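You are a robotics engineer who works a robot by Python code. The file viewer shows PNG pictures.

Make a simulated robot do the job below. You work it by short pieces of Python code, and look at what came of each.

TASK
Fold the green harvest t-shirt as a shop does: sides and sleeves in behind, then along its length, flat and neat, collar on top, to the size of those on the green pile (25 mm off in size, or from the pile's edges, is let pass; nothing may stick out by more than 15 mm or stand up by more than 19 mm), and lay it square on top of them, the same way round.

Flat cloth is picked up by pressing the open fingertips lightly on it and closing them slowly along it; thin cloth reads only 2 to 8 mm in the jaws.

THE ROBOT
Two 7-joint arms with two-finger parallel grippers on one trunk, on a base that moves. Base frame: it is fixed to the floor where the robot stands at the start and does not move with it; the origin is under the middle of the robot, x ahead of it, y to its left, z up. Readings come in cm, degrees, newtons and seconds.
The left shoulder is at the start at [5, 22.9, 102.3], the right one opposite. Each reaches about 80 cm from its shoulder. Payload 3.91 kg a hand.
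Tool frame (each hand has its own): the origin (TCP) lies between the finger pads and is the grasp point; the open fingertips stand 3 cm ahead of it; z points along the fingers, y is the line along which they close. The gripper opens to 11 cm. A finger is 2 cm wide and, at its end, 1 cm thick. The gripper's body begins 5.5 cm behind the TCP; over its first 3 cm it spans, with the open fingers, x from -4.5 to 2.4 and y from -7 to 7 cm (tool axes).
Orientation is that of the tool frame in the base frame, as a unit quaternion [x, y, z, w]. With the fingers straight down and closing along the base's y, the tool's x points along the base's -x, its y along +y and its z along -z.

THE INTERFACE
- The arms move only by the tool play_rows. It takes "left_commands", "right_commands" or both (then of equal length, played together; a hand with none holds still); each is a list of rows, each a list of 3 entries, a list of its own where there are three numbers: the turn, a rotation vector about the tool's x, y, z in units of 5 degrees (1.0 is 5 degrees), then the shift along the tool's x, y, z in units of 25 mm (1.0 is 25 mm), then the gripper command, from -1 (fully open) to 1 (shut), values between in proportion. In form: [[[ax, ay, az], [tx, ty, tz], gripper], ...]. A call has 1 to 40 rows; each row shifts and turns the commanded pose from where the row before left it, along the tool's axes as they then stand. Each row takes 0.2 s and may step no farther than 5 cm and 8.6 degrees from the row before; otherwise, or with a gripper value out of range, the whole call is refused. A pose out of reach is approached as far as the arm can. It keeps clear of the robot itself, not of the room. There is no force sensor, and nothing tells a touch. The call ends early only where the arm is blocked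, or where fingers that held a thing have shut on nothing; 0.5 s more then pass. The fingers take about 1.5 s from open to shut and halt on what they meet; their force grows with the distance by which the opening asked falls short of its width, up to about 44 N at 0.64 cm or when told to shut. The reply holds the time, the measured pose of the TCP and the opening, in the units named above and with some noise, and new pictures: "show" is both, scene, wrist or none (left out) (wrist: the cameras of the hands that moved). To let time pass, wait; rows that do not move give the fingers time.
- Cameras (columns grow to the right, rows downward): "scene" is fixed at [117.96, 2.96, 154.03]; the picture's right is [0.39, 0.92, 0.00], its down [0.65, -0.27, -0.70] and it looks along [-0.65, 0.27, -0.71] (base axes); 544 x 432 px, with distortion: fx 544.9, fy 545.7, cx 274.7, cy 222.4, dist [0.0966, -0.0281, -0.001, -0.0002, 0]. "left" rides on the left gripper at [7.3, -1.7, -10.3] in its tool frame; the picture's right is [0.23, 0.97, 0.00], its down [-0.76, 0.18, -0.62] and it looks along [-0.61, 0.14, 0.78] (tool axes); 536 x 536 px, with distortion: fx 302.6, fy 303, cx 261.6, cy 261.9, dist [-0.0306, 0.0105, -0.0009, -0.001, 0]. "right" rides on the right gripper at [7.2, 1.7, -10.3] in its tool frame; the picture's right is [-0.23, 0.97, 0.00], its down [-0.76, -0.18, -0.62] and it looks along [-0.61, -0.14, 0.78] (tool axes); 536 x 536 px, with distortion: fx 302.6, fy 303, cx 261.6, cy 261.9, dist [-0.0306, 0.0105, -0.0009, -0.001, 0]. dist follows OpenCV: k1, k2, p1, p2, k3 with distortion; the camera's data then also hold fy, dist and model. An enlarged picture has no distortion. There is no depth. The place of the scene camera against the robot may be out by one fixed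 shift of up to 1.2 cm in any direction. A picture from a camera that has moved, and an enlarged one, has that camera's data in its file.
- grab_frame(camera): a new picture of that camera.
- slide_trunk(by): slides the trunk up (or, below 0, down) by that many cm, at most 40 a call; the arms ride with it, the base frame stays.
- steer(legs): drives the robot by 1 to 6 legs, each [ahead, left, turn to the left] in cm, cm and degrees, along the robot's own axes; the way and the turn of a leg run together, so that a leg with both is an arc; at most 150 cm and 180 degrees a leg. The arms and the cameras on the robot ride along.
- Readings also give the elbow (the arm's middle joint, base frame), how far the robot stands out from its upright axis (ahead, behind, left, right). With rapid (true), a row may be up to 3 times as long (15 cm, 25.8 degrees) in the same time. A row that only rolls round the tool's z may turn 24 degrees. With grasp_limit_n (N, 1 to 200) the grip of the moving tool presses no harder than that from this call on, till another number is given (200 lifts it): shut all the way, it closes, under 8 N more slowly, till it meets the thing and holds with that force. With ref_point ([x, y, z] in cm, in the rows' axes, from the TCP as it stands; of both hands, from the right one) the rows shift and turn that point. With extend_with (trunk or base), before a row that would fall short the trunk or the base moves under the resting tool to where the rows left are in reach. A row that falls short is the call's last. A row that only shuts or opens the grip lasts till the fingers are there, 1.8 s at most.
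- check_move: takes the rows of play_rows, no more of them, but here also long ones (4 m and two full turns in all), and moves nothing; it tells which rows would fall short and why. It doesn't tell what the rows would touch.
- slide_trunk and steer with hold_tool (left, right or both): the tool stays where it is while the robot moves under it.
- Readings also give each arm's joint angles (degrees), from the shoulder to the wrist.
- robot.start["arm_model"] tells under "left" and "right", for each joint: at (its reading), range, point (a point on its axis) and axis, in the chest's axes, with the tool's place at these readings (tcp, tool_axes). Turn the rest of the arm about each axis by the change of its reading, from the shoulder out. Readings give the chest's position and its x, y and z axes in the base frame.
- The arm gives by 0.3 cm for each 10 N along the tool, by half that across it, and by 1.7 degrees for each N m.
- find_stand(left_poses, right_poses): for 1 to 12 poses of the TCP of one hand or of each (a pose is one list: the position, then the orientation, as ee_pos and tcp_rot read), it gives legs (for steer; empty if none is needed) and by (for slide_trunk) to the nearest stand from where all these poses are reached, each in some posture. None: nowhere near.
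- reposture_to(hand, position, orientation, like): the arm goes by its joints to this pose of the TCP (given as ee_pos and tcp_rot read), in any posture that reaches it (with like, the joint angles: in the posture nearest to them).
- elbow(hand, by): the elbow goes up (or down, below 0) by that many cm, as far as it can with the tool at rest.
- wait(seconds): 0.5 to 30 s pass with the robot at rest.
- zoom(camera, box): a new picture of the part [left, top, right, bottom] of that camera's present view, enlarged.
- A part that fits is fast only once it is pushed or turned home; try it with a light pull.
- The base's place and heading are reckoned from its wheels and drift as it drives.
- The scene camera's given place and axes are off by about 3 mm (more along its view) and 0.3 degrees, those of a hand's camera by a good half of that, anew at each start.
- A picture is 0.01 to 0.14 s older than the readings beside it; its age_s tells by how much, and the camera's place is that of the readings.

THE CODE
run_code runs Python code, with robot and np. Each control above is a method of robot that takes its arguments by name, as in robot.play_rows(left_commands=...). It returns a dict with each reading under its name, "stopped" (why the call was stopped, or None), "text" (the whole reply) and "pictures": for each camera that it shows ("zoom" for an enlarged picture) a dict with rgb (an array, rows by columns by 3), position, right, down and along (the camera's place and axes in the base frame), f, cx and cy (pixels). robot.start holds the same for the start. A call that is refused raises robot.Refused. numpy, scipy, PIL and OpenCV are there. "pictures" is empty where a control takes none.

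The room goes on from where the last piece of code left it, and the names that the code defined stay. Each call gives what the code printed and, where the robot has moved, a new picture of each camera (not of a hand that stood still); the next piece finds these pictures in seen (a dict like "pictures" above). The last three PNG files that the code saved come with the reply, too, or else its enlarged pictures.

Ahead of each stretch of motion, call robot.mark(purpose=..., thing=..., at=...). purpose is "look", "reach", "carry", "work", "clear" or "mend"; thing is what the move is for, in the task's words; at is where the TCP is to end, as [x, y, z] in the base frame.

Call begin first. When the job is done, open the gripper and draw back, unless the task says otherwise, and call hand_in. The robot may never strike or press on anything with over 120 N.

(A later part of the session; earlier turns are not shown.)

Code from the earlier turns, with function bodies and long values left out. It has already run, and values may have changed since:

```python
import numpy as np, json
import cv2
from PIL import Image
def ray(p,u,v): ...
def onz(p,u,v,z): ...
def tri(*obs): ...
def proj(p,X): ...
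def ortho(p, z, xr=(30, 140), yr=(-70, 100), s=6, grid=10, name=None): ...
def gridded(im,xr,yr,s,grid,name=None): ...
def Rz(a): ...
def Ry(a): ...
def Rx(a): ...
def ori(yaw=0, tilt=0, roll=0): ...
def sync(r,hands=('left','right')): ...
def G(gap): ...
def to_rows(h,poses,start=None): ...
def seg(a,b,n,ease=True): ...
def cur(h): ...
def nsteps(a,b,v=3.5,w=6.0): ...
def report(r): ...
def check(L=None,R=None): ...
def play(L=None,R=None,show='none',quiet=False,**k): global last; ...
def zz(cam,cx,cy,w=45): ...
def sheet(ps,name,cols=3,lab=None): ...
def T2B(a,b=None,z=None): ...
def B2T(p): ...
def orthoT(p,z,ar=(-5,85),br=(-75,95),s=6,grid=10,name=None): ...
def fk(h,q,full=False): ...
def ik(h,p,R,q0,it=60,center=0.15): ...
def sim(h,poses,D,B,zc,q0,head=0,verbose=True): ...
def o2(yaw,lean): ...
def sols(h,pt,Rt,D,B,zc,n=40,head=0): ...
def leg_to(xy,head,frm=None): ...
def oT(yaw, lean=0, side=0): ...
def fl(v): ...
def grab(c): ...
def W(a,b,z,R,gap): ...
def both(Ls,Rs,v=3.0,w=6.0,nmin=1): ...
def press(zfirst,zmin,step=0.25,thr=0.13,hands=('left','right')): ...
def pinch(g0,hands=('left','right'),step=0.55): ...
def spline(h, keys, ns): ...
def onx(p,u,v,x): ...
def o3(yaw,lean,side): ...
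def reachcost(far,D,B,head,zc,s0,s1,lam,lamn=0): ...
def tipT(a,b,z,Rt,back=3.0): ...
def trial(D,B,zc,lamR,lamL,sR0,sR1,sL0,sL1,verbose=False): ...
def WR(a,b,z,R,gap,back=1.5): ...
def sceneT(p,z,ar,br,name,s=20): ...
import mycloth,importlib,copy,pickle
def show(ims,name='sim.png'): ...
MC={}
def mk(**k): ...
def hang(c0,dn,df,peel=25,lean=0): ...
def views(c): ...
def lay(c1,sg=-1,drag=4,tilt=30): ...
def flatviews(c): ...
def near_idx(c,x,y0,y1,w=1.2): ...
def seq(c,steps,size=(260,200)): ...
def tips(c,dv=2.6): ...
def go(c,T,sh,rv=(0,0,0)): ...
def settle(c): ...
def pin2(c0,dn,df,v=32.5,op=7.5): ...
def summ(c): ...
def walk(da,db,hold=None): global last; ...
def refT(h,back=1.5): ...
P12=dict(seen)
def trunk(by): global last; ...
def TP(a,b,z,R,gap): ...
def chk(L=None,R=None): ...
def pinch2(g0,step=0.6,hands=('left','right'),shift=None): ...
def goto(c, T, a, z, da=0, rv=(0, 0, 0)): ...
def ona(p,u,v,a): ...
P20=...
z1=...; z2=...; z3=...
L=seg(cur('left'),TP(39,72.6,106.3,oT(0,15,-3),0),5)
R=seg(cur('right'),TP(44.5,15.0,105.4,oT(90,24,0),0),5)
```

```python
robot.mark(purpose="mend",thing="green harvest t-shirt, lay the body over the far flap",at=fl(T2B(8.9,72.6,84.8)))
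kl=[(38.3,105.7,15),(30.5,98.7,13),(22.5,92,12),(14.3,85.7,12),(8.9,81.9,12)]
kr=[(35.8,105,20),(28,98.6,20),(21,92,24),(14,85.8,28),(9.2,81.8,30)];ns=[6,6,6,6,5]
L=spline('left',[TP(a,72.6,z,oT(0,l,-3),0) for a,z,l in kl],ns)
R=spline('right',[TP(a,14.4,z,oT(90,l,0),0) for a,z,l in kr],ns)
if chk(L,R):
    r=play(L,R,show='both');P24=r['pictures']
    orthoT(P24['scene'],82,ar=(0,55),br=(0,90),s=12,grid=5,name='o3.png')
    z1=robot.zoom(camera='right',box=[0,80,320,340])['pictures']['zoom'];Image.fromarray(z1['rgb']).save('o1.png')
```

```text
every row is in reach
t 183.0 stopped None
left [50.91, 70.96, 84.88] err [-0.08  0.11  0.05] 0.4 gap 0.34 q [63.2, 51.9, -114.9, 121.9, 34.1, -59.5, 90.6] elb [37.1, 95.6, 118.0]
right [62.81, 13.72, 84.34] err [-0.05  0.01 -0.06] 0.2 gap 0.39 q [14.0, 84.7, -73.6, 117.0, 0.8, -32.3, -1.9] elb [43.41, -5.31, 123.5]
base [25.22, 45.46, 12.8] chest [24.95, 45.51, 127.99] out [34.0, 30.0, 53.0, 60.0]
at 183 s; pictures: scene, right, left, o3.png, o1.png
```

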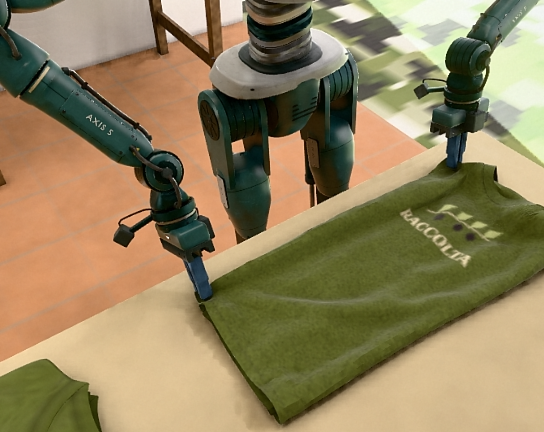

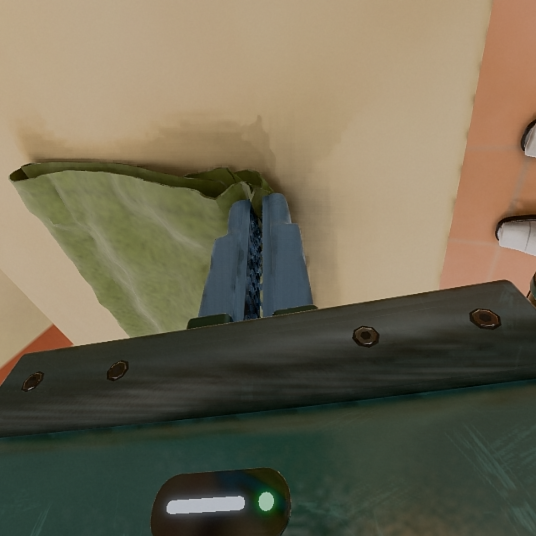

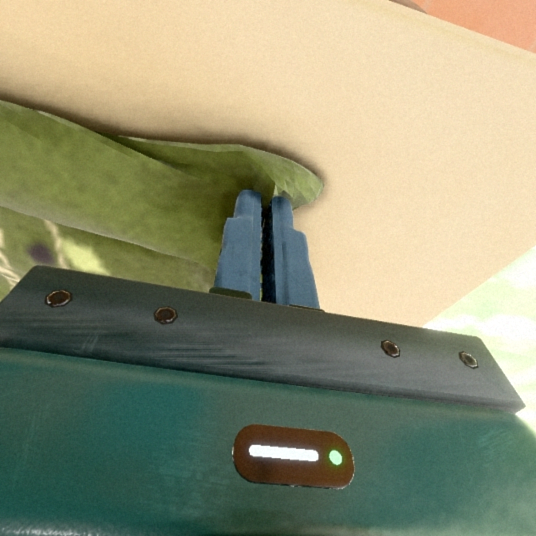

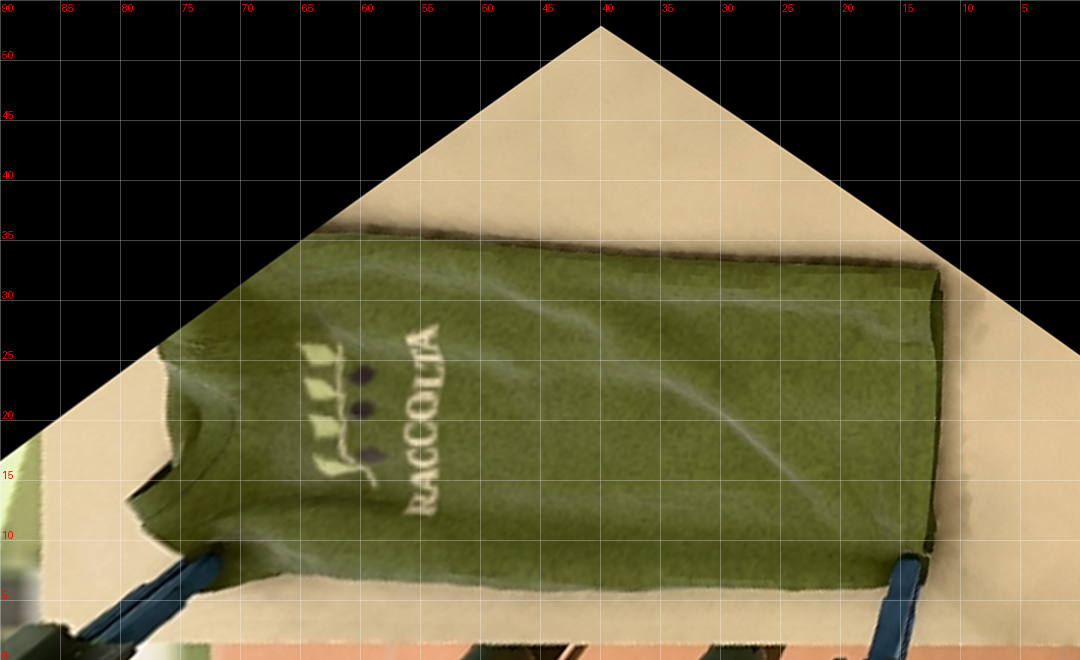

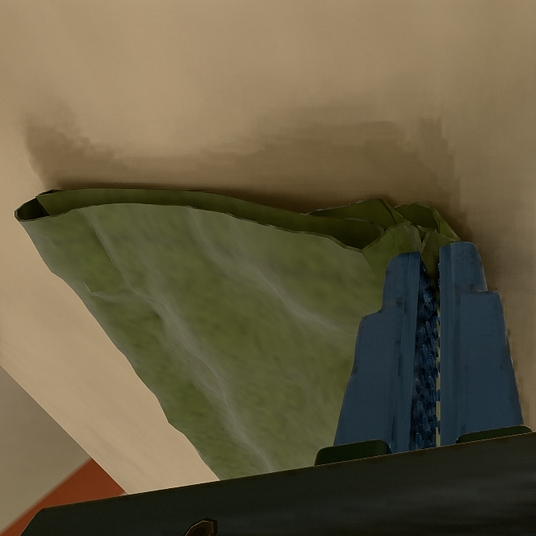

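```python
robot.mark(purpose="clear",thing="green harvest t-shirt, near fold",at=fl(T2B(8.5,73.5,90)))
L=spline('left',[TP(8.8,73.9,82.2,oT(0,12,-3),3.2),TP(8.7,74.3,82.6,oT(0,12,-3),3.6),TP(8.8,74,87,oT(0,7,-2),4.5)],[3,2,3])
R=spline('right',[TP(8.3,14.4,82.3,oT(90,29),3.0),TP(7.8,14.4,82.7,oT(90,28),3.4),TP(7.2,14.6,86.5,oT(90,15),4.5)],[3,2,3])
if chk(L,R):
    r=play(L,R,show='both');P25=r['pictures']
    orthoT(P25['scene'],82,ar=(0,55),br=(0,90),s=12,grid=5,name='o3.png')
    z1=robot.zoom(camera='right',box=[20,20,420,320])['pictures']['zoom'];Image.fromarray(z1['rgb']).save('o1.png')
    z3=robot.zoom(camera='scene',box=[370,130,544,310])['pictures']['zoom'];Image.fromarray(z3['rgb']).save('o2.png')
```

```text
every row is in reach
t 185.6 stopped None
left [50.77, 72.33, 90.01] err [-0.08  0.13  0.03] 0.2 gap 4.55 q [72.3, 56.0, -113.8, 127.3, 49.5, -64.5, 82.7] elb [36.51, 96.88, 121.48]
right [61.56, 13.59, 89.41] err [-0.01 -0.04  0.01] 0.2 gap 4.47 q [20.9, 91.4, -68.5, 124.5, 43.3, -41.9, -33.9] elb [42.9, -5.68, 127.21]
base [25.22, 45.46, 12.8] chest [24.94, 45.48, 127.95] out [35.0, 30.0, 54.0, 60.0]
at 186 s; pictures: scene, right, left, o3.png, o1.png, o2.png
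```

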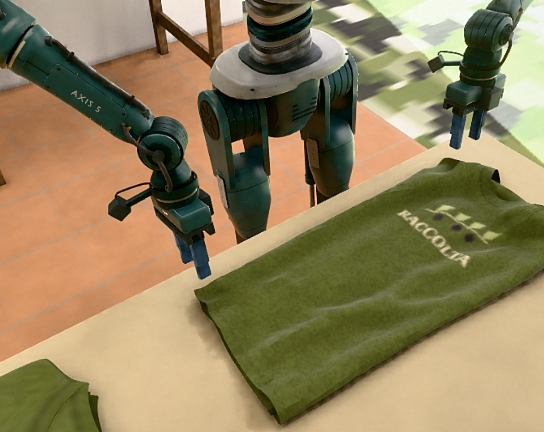

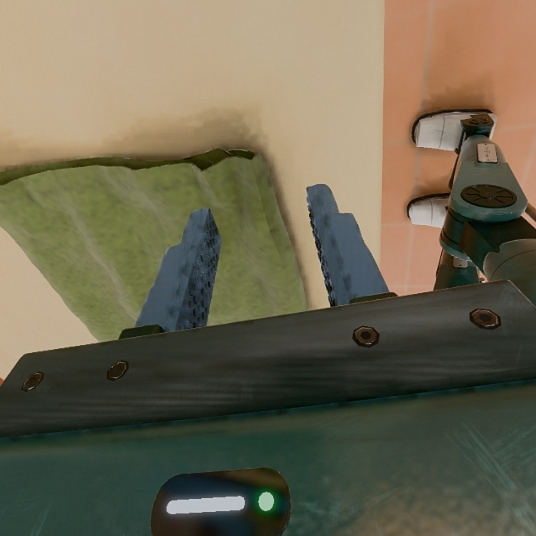

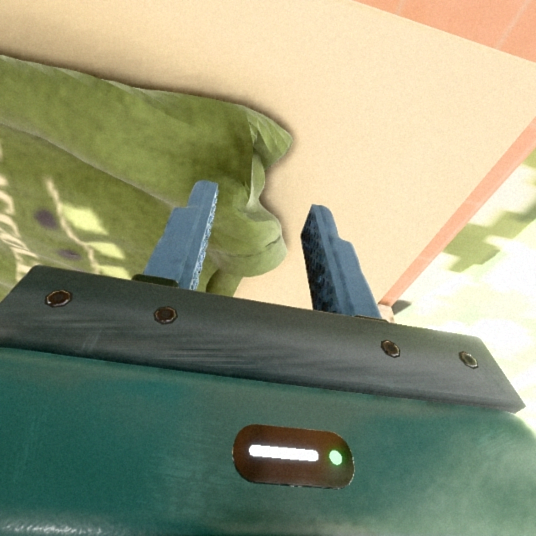

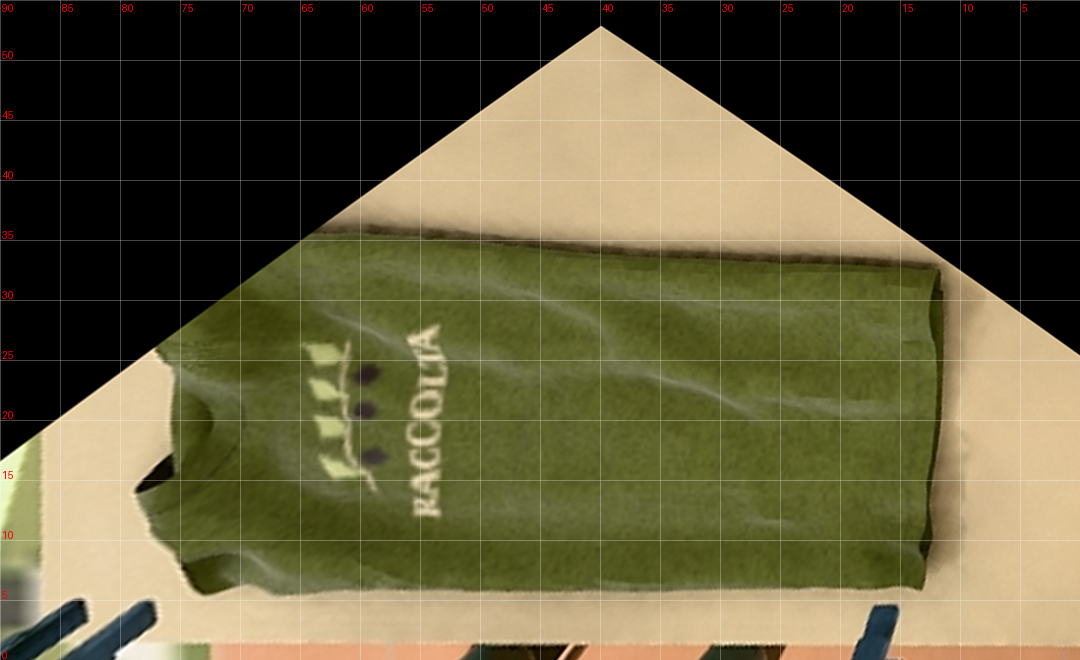

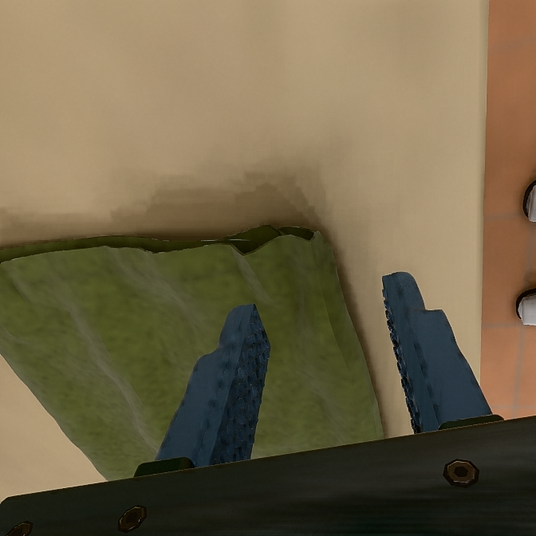

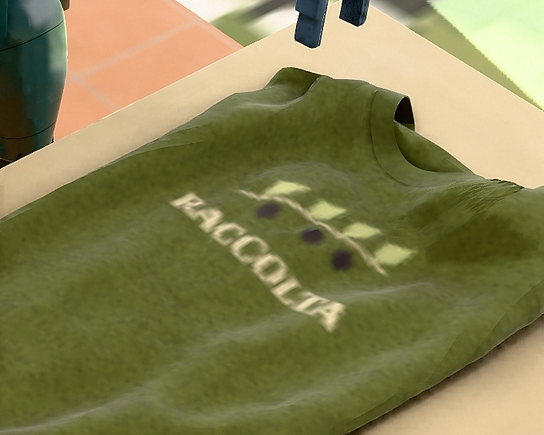

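```python
z2=robot.zoom(camera='left',box=[170,90,350,310])['pictures']['zoom']
z3=robot.zoom(camera='scene',box=[440,140,544,240])['pictures']['zoom']
```

```text
at 186 s; pictures: 185_zoom.png, 186_zoom.png
```

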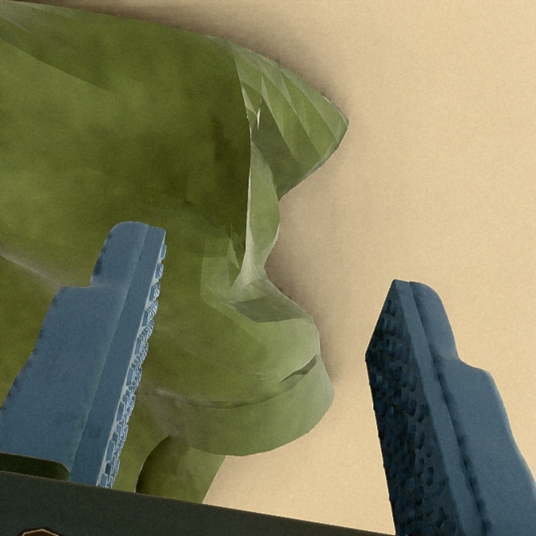

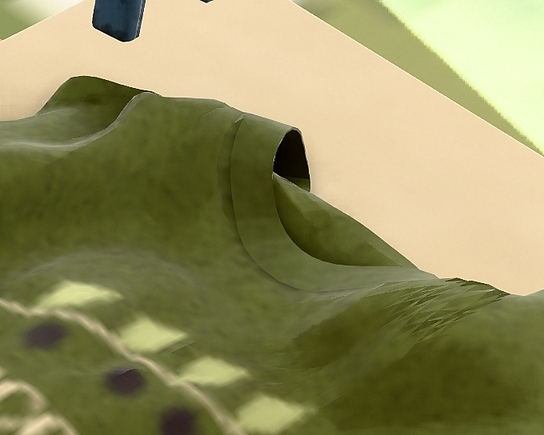

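```python
robot.mark(purpose="reach",thing="green harvest t-shirt, cross fold line 8 cm in from both edges",at=fl(T2B(10,62,108)))
L=spline('left',[TP(9.5,70,97,oT(0,4,0),6),TP(10.5,62,105,oT(0,4,0),7.5)],[5,9])
R=spline('right',[TP(13,22,97,oT(115,5,0),6),TP(31,48,104,oT(180,0,8),7.5)],[5,9])
if chk(L,R):
    r=play(L,R,show='both');P26=r['pictures']
    z2=robot.zoom(camera='left',box=[60,20,536,340])['pictures']['zoom']
    orthoT(z2,82,ar=(0,42),br=(30,88),s=18,grid=5,name='o1.png')
    orthoT(P26['right'],82,ar=(0,42),br=(10,88),s=14,grid=5,name='o2.png')
```

```text
every row is in reach
t 189.0 stopped None
left [55.18, 60.75, 107.97] err [-0.07 -0.02 -0.02] 0.2 gap 7.62 q [92.9, 33.2, -95.4, 128.0, 85.5, -85.7, 94.5] elb [47.7, 89.8, 129.3]
right [78.45, 51.02, 107.1] err [-0.1  -0.07  0.13] 0.3 gap 7.36 q [71.3, 18.2, -64.1, 76.6, 72.5, -97.8, -127.3] elb [64.7, 22.9, 119.3]
base [25.22, 45.45, 12.8] chest [24.92, 45.46, 128.08] out [63.0, 30.0, 44.0, 38.0]
at 189 s; pictures: scene, right, left, o1.png, o2.png
```

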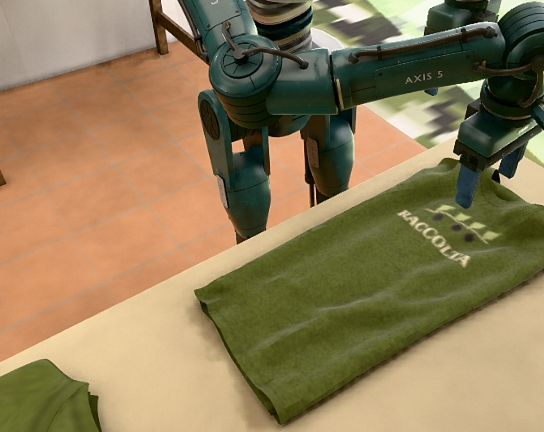

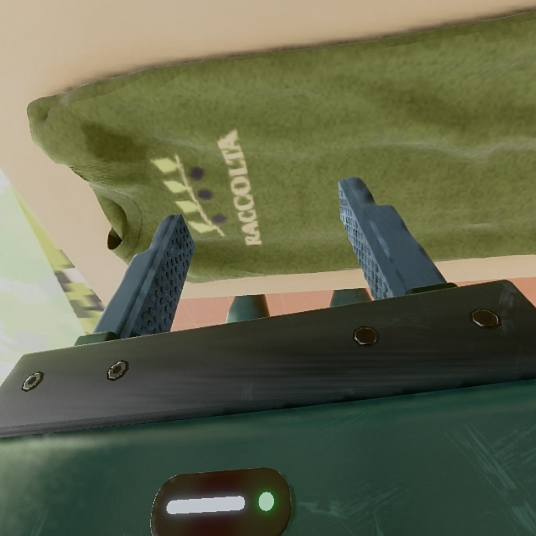

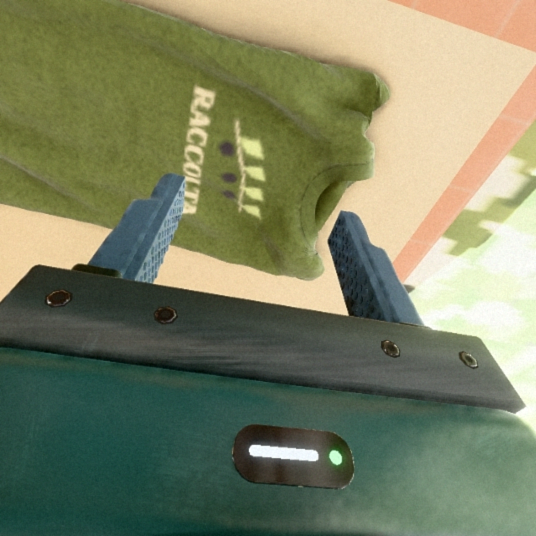

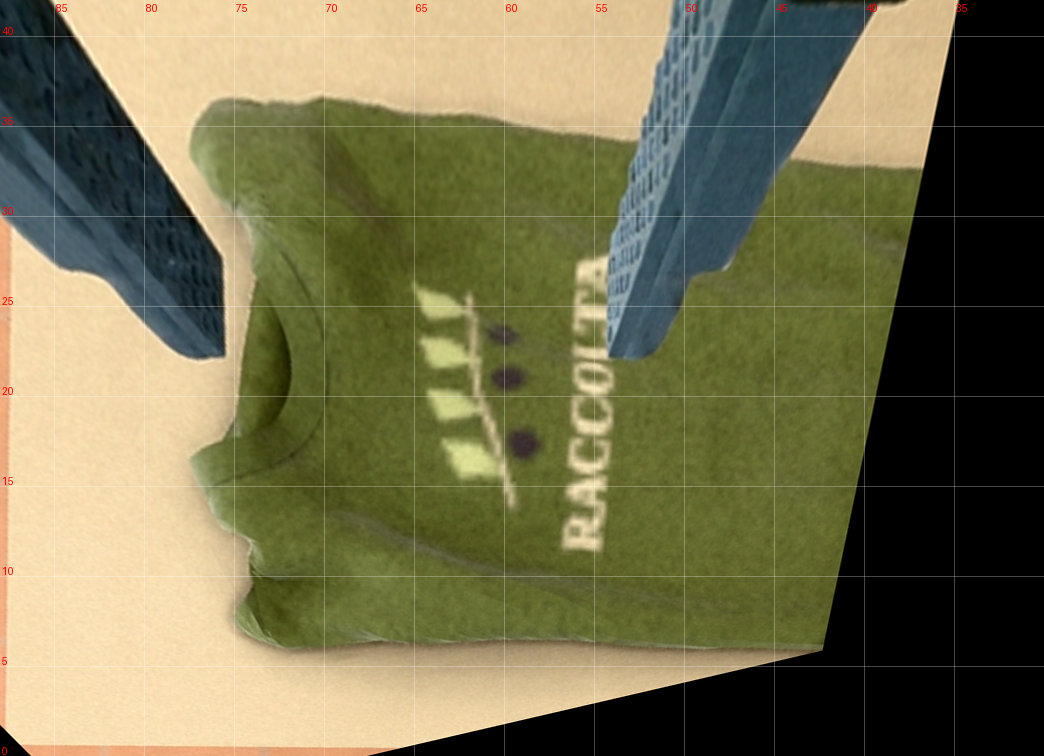

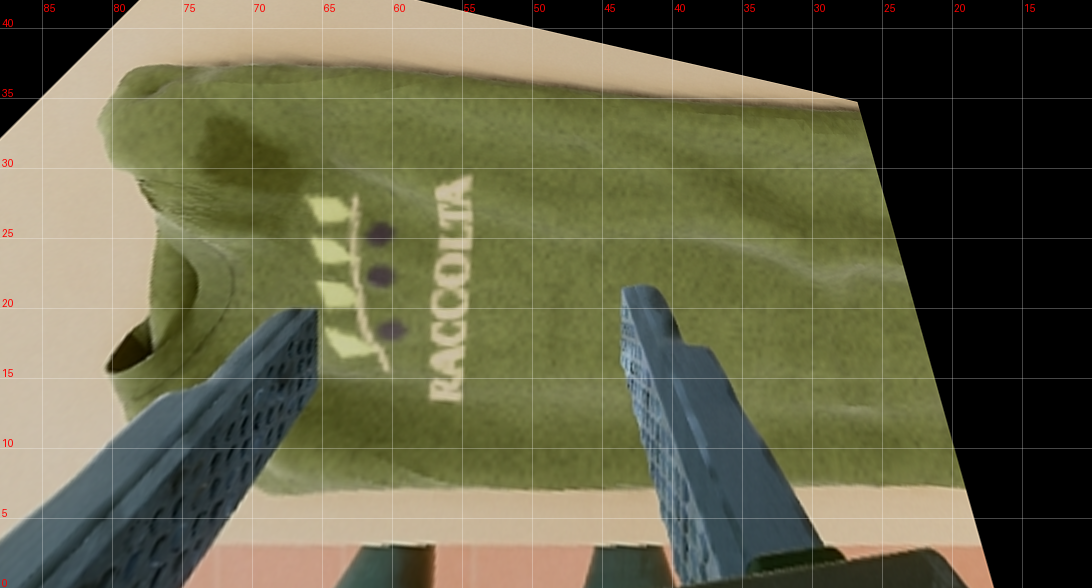

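```python
orthoT(P12['left'],84.6,ar=(0,42),br=(-40,0),s=16,grid=5,name='o1.png')
orthoT(P12['right'],85.1,ar=(0,42),br=(-40,0),s=16,grid=5,name='o2.png')
def taper(un=(-14.8,-15.2),uf=(12.9,15.6),**k):
    c=MC['Cloth'](**k);t=c.th0;X=np.c_[c.U,np.full(c.n,2.9*t)]
    for (u0,u1),sg,r in((un,-1,0.65*t),(uf,1,1.2*t)):
        d=np.array([u1-u0,62.]);d/=np.linalg.norm(d);nn=sg*np.array([d[1],-d[0]])
        q=(c.U-[u0,0])@nn+np.pi*r/2;m=q>0;ph=np.minimum(q[m]/r,np.pi)
        X[m,:2]=c.U[m]+np.outer(-q[m]+r*np.sin(ph)-np.maximum(q[m]-np.pi*r,0),nn);X[m,2]=2.9*t-r*(1-np.cos(ph))
    c.X=X;c.damp=8;c.run(0.8);c.damp=2;return c
cT=taper(Lg=2.0,mut=0.25,muc=0.6);print(cT.widths())
ims=[];ims2=[];FIN={}
for nm,dn,df,hh in(('a',8.3,9.3,20),('b',8.3,9.3,26),('c',8.3,9.3,31),('d',9.3,10.3,31)):
    c=pin2(cT,dn,df,v=33.7)
    go(c,2.0,(0,-10,hh));go(c,2,(0,-24,0));ims2.append(c.draw('side',size=(300,220),sc=5));go(c,1.2,(0,-14,-4));go(c,3,(0,-hh-2,-hh+5.5),(30,0,0))
    settle(c);FIN[nm]=c;print(nm,summ(c));ims.append(np.vstack(flatviews(c)))
Image.fromarray(np.vstack([np.hstack([cv2.copyMakeBorder(i,0,0,20,20,cv2.BORDER_CONSTANT) for i in ims]),np.hstack(ims2)])).save('sim.png')
```

```text
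[(1, 26.3, -14.8, 13.6), (16, 27.4, -14.8, 13.6), (32, 28.0, -14.8, 14.8), (48, 29.0, -14.8, 14.8), (60, 29.4, -14.8, 16.1)]
a {'w': [26.2, 28.0, 28.0, 29.0, 29.0], 'W': 30.3, 'L': 35.4, 'hem_short': 6.4, 'top': 4.5}
b {'w': [26.0, 28.0, 28.0, 29.6, 30.1], 'W': 30.5, 'L': 35.6, 'hem_short': 4.5, 'top': 4.4}
c {'w': [28.1, 26.3, 27.4, 29.7, 30.8], 'W': 31.4, 'L': 35.5, 'hem_short': 3.6, 'top': 4.6}
d {'w': [28.9, 26.8, 27.2, 30.0, 31.0], 'W': 31.4, 'L': 35.9, 'hem_short': 4.6, 'top': 4.5}
at 189 s; pictures: o1.png, o2.png, sim.png
```

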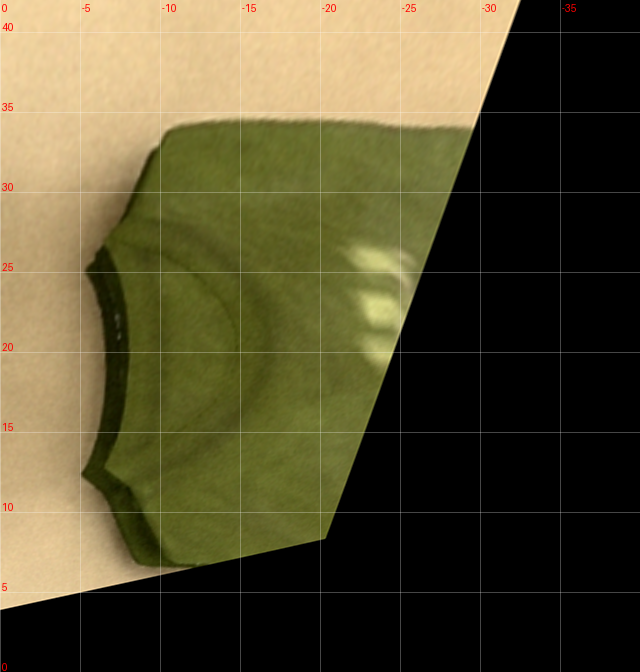

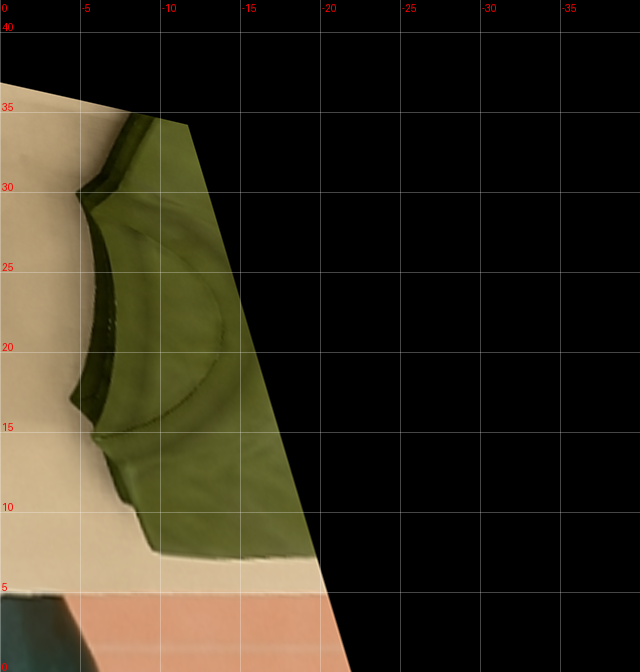

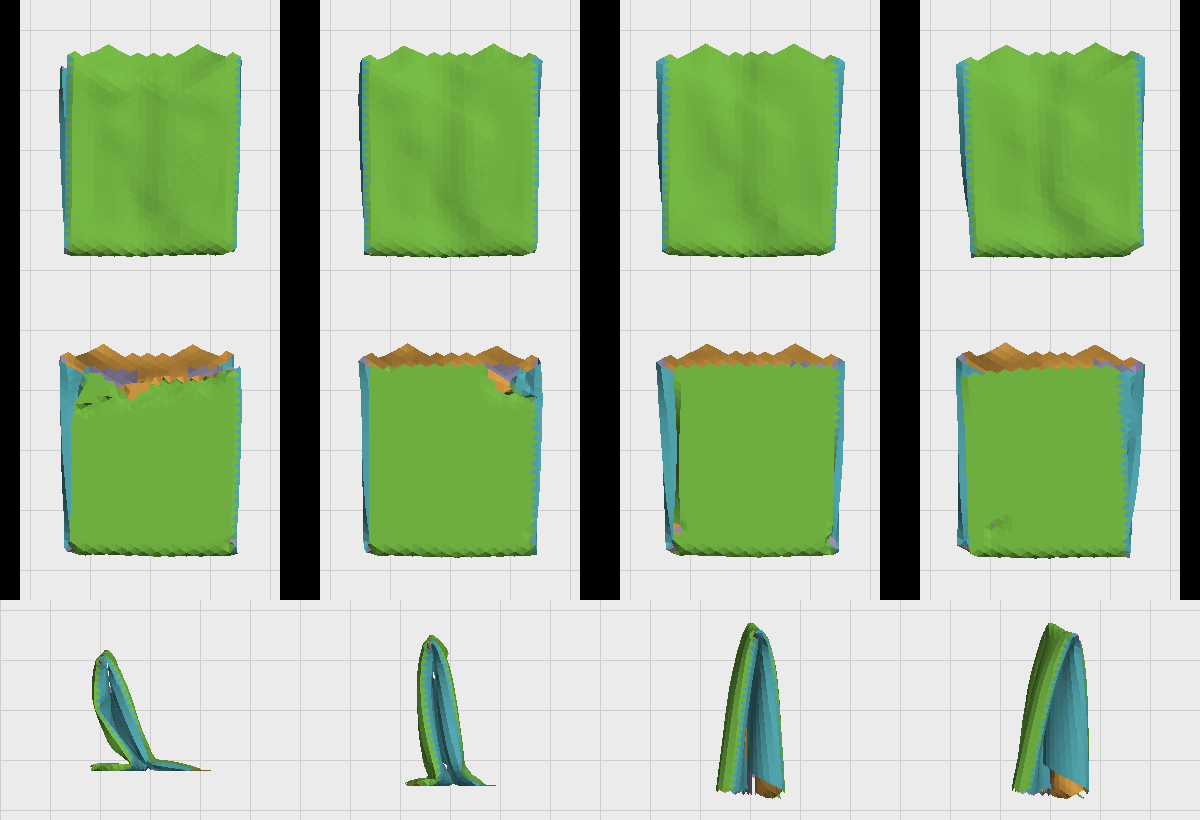

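```python
def tiplift(c0,hh,idx=None,back=1.0):
    c=copy.deepcopy(c0)
    for k,i in (idx or tips(c)).items(): c.hold(k,i)
    go(c,0.6+hh/15,(0,-back*hh*0.75,hh));c.run(0.6);im=c.draw('end',size=(260,180));go(c,0.6+hh/15,(0,back*hh*0.75,-hh));settle(c);return c,im
for nm,base in(('packet',FIN['c']),('strip',cT)):
    ims=[]
    for hh in(5,9,13,18):
        c,im=tiplift(base,hh);print(nm,hh,summ(c),c.widths((60,64)))
        cc=(c.X[:,0].mean(),c.X[:,1].max()-20,0);ims.append(np.vstack([c.draw('top',c=cc,size=(260,280)),im]))
    show(ims,f'sim_{nm}.png')
```

```text
packet 5 {'w': [27.3, 27.2, 27.9, 30.6, 31.1], 'W': 31.4, 'L': 35.2, 'hem_short': 3.2, 'top': 4.5} [(60, 31.1, -16.1, 16.1), (64, 31.3, -16.1, 16.1)]
packet 9 {'w': [27.0, 26.8, 27.9, 30.5, 31.0], 'W': 31.5, 'L': 35.1, 'hem_short': 3.1, 'top': 4.5} [(60, 31.0, -16.1, 16.1), (64, 31.4, -16.1, 16.1)]
packet 13 {'w': [27.0, 27.1, 27.9, 30.8, 31.2], 'W': 31.7, 'L': 35.2, 'hem_short': 3.1, 'top': 4.4} [(60, 31.2, -16.1, 16.1), (64, 31.5, -16.1, 16.1)]
packet 18 {'w': [27.0, 27.4, 28.2, 30.9, 31.8], 'W': 32.5, 'L': 35.1, 'hem_short': 2.9, 'top': 4.4} [(60, 31.8, -16.1, 17.3), (64, 32.2, -17.3, 17.3)]
strip 5 {'w': [26.3, 27.4, 28.0, 29.0, 29.4], 'W': 29.9, 'L': 69.4, 'hem_short': 69.0, 'top': 2.5} [(60, 29.4, -14.8, 16.1), (64, 29.8, -14.8, 16.1)]
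strip 9 {'w': [26.3, 27.4, 28.0, 29.0, 29.4], 'W': 29.9, 'L': 69.4, 'hem_short': 69.0, 'top': 2.5} [(60, 29.4, -14.8, 16.1), (64, 29.8, -14.8, 16.1)]
strip 13 {'w': [26.3, 27.4, 28.0, 29.0, 29.4], 'W': 29.9, 'L': 69.4, 'hem_short': 69.0, 'top': 2.5} [(60, 29.4, -14.8, 16.1), (64, 29.7, -14.8, 16.1)]
strip 18 {'w': [26.3, 27.4, 28.0, 29.0, 29.4], 'W': 29.9, 'L': 69.4, 'hem_short': 69.0, 'top': 2.5} [(60, 29.4, -14.8, 16.1), (64, 29.7, -14.8, 16.1)]
at 189 s; pictures: sim_packet.png, sim_strip.png
```

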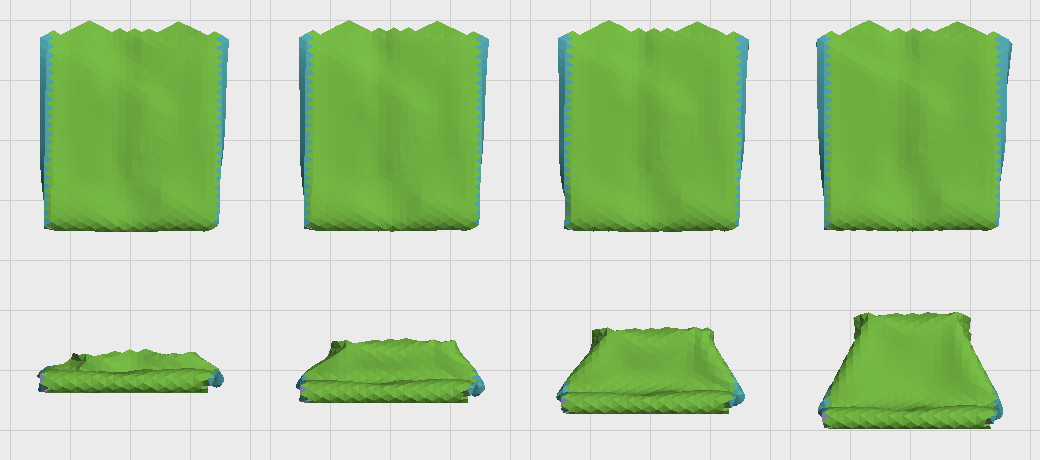

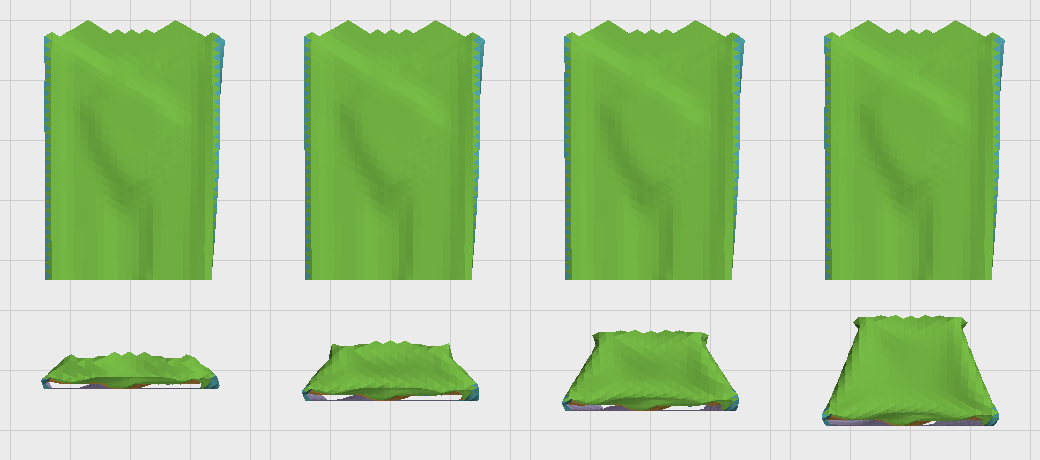

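```python
print('hem corner R',B2T(onz(P25['right'],262,152,82.3)),B2T(onz(P25['right'],290,240,82.3)))
robot.mark(purpose="mend",thing="green harvest t-shirt, narrow it at the shoulders by the near edge",at=fl(T2B(8.9,71.3,83.5)))
L=spline('left',[TP(10,68,96,oT(-55,0,0),5),TP(8.9,71.3,86,oT(-90),4.2)],[9,7])
R=spline('right',[TP(17,27,98,oT(125,0,0),5),TP(9.6,15.6,86.5,oT(90),4.2)],[9,7])
if chk(L,R):
    r=play(L,R,show='both');P27=r['pictures']
    orthoT(P27['left'],82,ar=(-2,25),br=(58,84),s=24,grid=5,name='o1.png')
    orthoT(P27['right'],82.3,ar=(-2,25),br=(6,32),s=24,grid=5,name='o2.png')
```

```text
hem corner R [ 7.9 12.9 82.3] [ 7.37 19.23 82.3 ]
every row is in reach
t 193.2 stopped None
left [51.87, 69.68, 88.98] err [-0.04  0.12 -0.02] 0.2 gap 4.32 q [78.1, 45.2, -119.3, 120.4, 61.2, -63.4, -6.3] elb [41.91, 94.09, 122.3]
right [64.4, 15.3, 89.47] err [-0.06  0.01 -0.03] 0.3 gap 4.19 q [25.9, 79.3, -59.1, 114.2, 66.0, -65.1, -52.5] elb [45.7, -4.21, 121.79]
base [25.22, 45.46, 12.8] chest [24.94, 45.48, 128.03] out [38.0, 30.0, 51.0, 60.0]
at 193 s; pictures: scene, right, left, o1.png, o2.png
```

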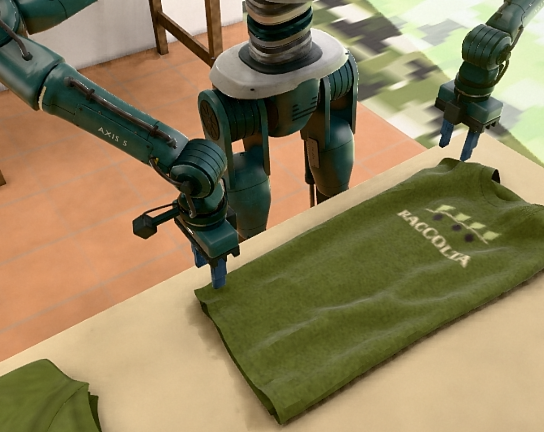

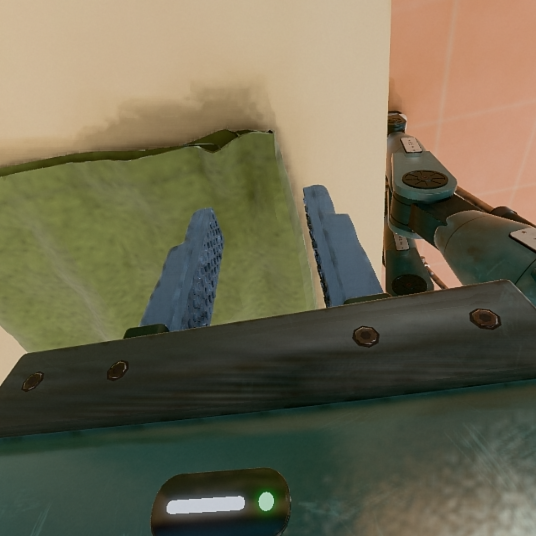

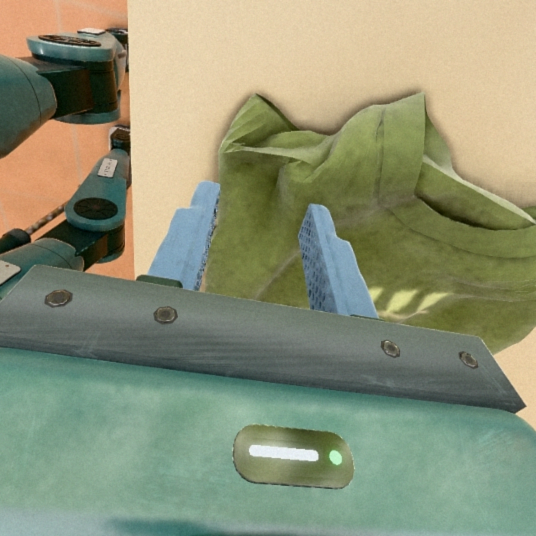

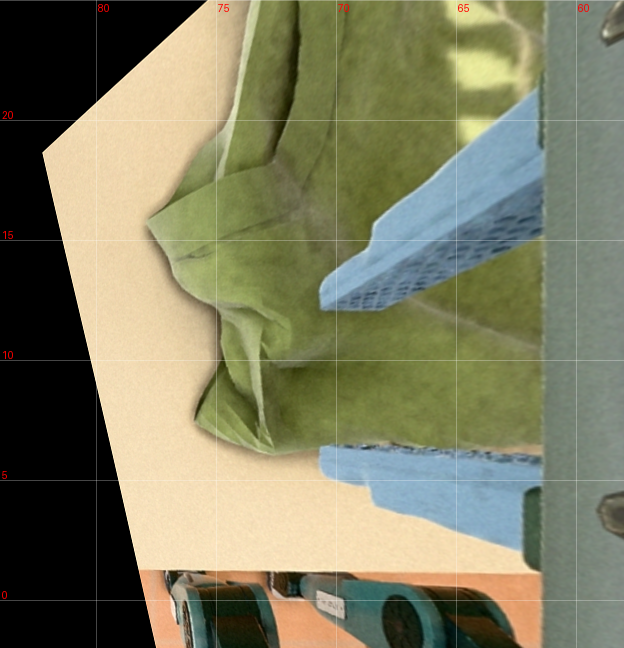

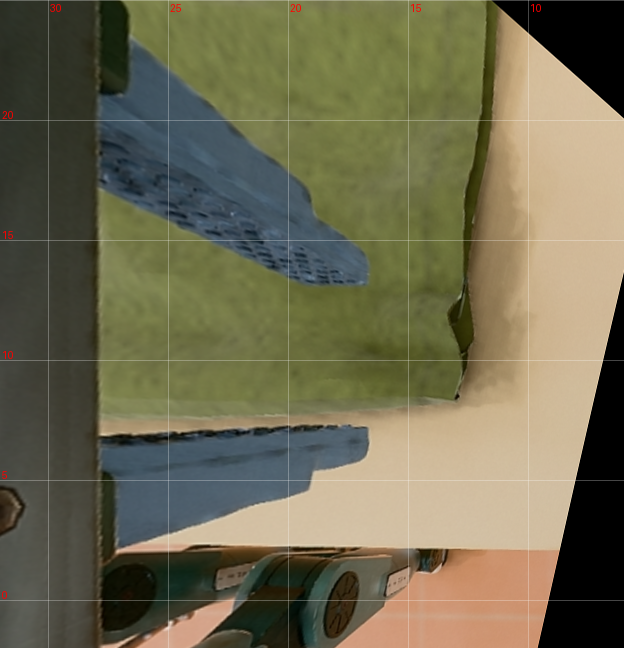

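```python
print(refT('left',3),refT('right',3))
ps=grab('scene'); pl=grab('left'); pr=grab('right')
from PIL import Image
Image.fromarray(ps['rgb']).save('s.png');Image.fromarray(pl['rgb']).save('l.png');Image.fromarray(pr['rgb']).save('r.png')
```

```text
[ 8.9 71.3 86. ] [ 9.6 15.6 86.5]
at 193 s; pictures: s.png, l.png, r.png
```

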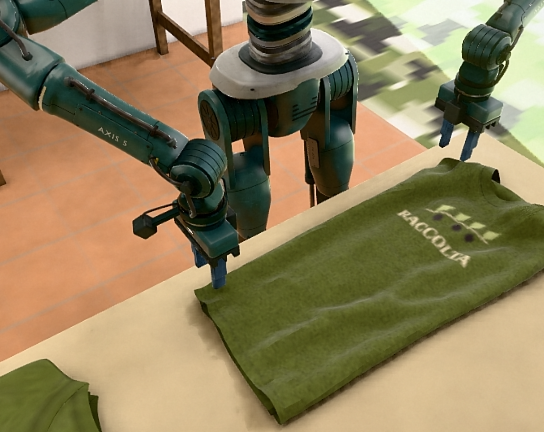

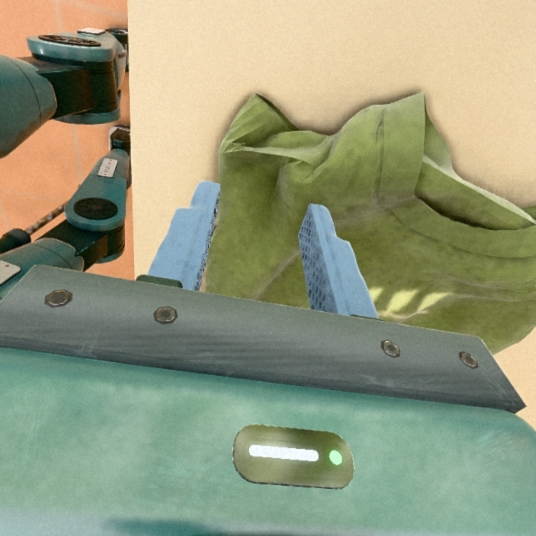

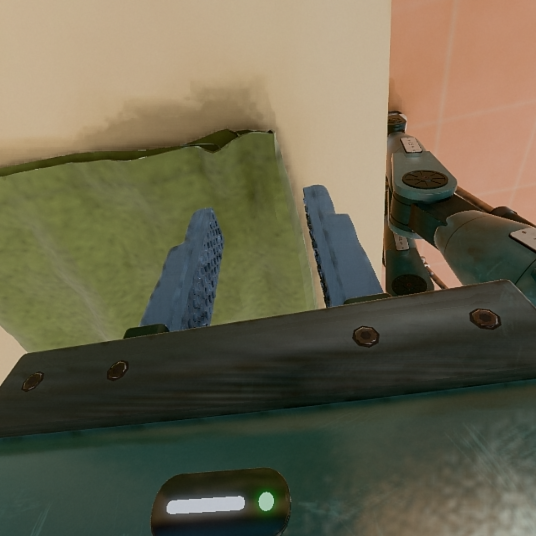

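```python
RL=oT(-90);RR=oT(90)
L=seg(cur('left'),W(9.0,71.0,84.6,RL,4.2),4);R=seg(cur('right'),W(10.4,15.4,84.8,RR,4.2),4)
play(L,R,quiet=True)
r=press({'left':83.8,'right':83.9},82.6,thr=0.15)
r=pinch2(4.2)
ps=grab('scene'); pl=grab('left'); pr=grab('right')
Image.fromarray(ps['rgb']).save('s.png');Image.fromarray(pl['rgb']).save('l.png');Image.fromarray(pr['rgb']).save('r.png')
```

```text
{'left': 83.8, 'right': 83.9} {'left': -0.03, 'right': 0.0}
{'left': 83.55, 'right': 83.65} {'left': 0.03, 'right': 0.12}
{'left': 83.3, 'right': 83.4} {'left': 0.11, 'right': 0.33}
{'left': 83.05, 'right': 83.4} {'left': 0.31, 'right': 0.32}
t 203.9 stopped None
left [52.07, 69.37, 83.38] err [0.   0.08 0.33] 0.1 gap 0.88 q [71.7, 40.6, -121.4, 111.8, 56.2, -58.0, -5.2] elb [42.99, 92.52, 119.19]
right [65.37, 15.34, 83.72] err [0.09 0.08 0.32] 0.6 gap 0.83 q [26.0, 72.2, -64.2, 104.6, 61.4, -60.0, -53.6] elb [46.91, -2.7, 118.29]
base [25.22, 45.46, 12.8] chest [24.85, 45.48, 127.97] out [38.0, 30.0, 49.0, 58.0]
at 204 s; pictures: scene, right, left, s.png, l.png, r.png
```

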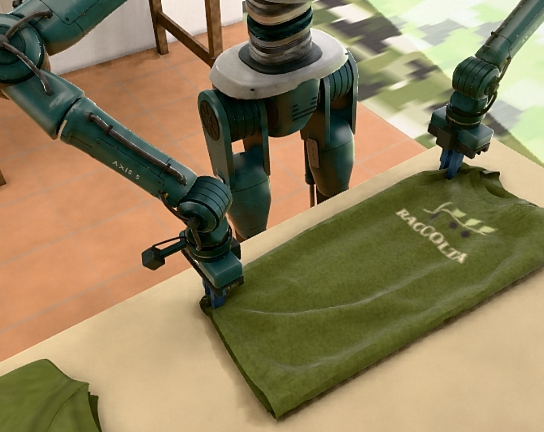

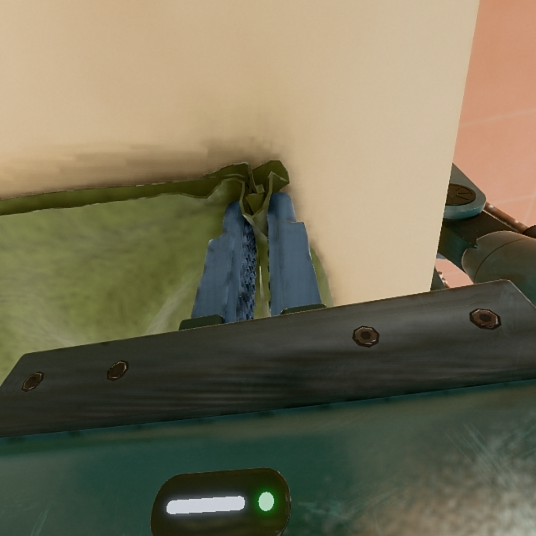

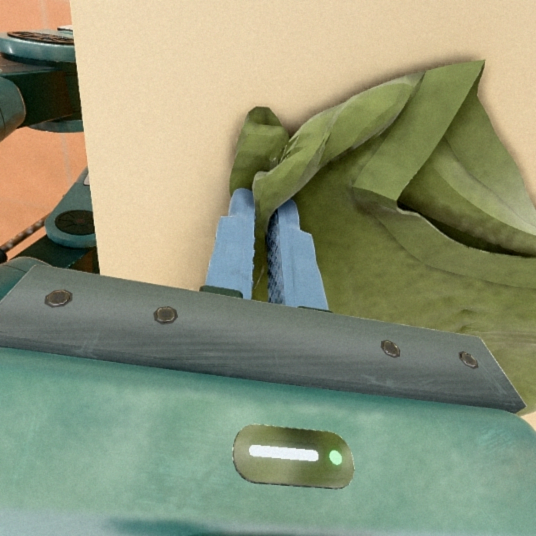

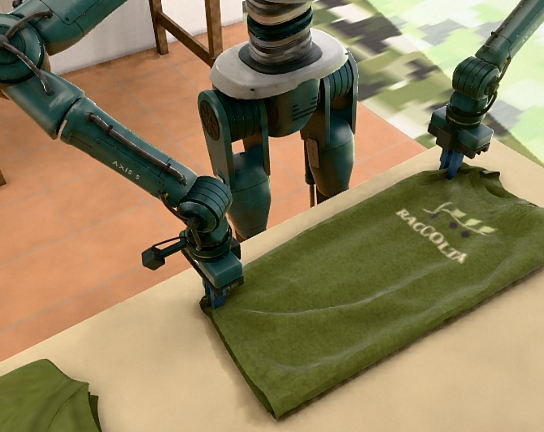

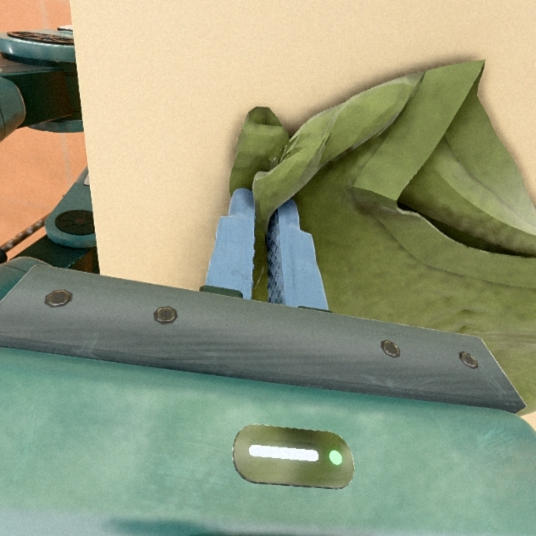

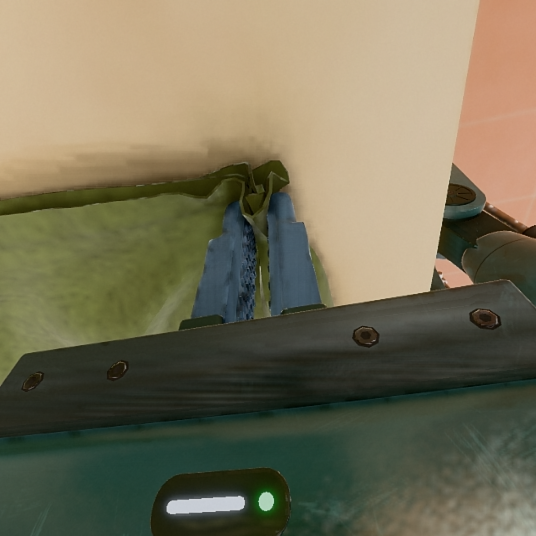

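```python
print(refT('left',3),refT('right',3))
def ridge(l,r,D):
    # keep the distance D between tips by sharing a change in b
    da=l[0]-(r[0]-1.0);dz=l[2]-r[2];db=np.sqrt(D*D-da*da-dz*dz);m=(l[1]+r[1])/2
    return (l[0],m+db/2,l[2]),(r[0],m-db/2,r[2])
D0=55.9
KL=[];KR=[]
for l,r in [((10.3,71,83.0),(11.7,15.4,83.2)),((18,71,90.3),(18.8,15.4,89.8)),((30.5,71,102.0),(28.8,15.4,99.3)),((35,71,103.0),(31.5,15.4,100.5)),((38,71,101.6),(33.3,15.4,100.3))]:
    l,r=ridge(l,r,D0);KL.append(TP(*l,RL,0));KR.append(TP(*r,RR,0));print(np.round(l,1),np.round(r,1))
ns=[3,5,8,3,4]
L=spline('left',KL,ns);R=spline('right',KR,ns)
print(chk(L,R))
```

```text
[ 9.   71.   80.05] [10.4 15.4 80.4]
[10.3 71.1 83. ] [11.7 15.3 83.2]
[18.  71.1 90.3] [18.8 15.3 89.8]
[ 30.5  71.1 102. ] [28.8 15.3 99.3]
[ 35.  71. 103.] [ 31.5  15.4 100.5]
[ 38.   71.  101.6] [ 33.3  15.4 100.3]
every row is in reach
True
at 204 s; pictures: scene
```

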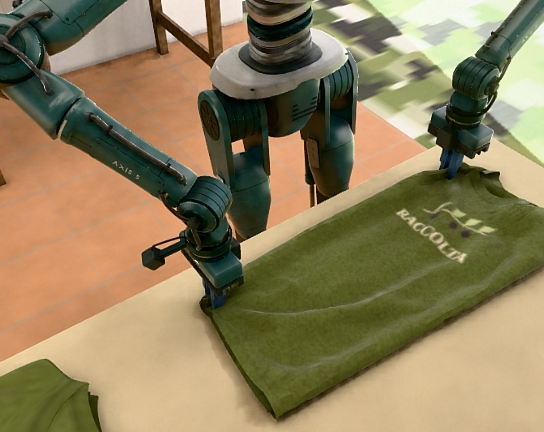

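```python
p0=grab('scene')
robot.mark(purpose='mend',thing='green harvest t-shirt: roll the far side fold in to the width of the pile',at=fl(KL[-1][0]))
r=play(L,R)
ps=grab('scene')
orthoT(p0,80.5,(0,45),(5,85),10,5,'o0.png')
orthoT(ps,80.5,(0,45),(5,85),10,5,'o1.png')
```

```text
t 209.0 stopped None
left [80.4, 75.48, 104.57] err [-0.    0.02 -0.03] 0.1 gap 0.42 q [90.9, 19.8, -102.2, 53.8, 97.6, -80.8, -57.2] elb [51.91, 84.0, 128.09]
right [87.61, 20.14, 103.31] err [-0.04 -0.    0.01] 0.1 gap 0.47 q [64.8, 46.1, -55.5, 66.6, 68.0, -97.0, -75.5] elb [60.1, 8.29, 119.42]
base [25.22, 45.46, 12.8] chest [24.96, 45.47, 128.05] out [66.0, 30.0, 38.0, 51.0]
at 209 s; pictures: scene, right, left, o0.png, o1.png
```

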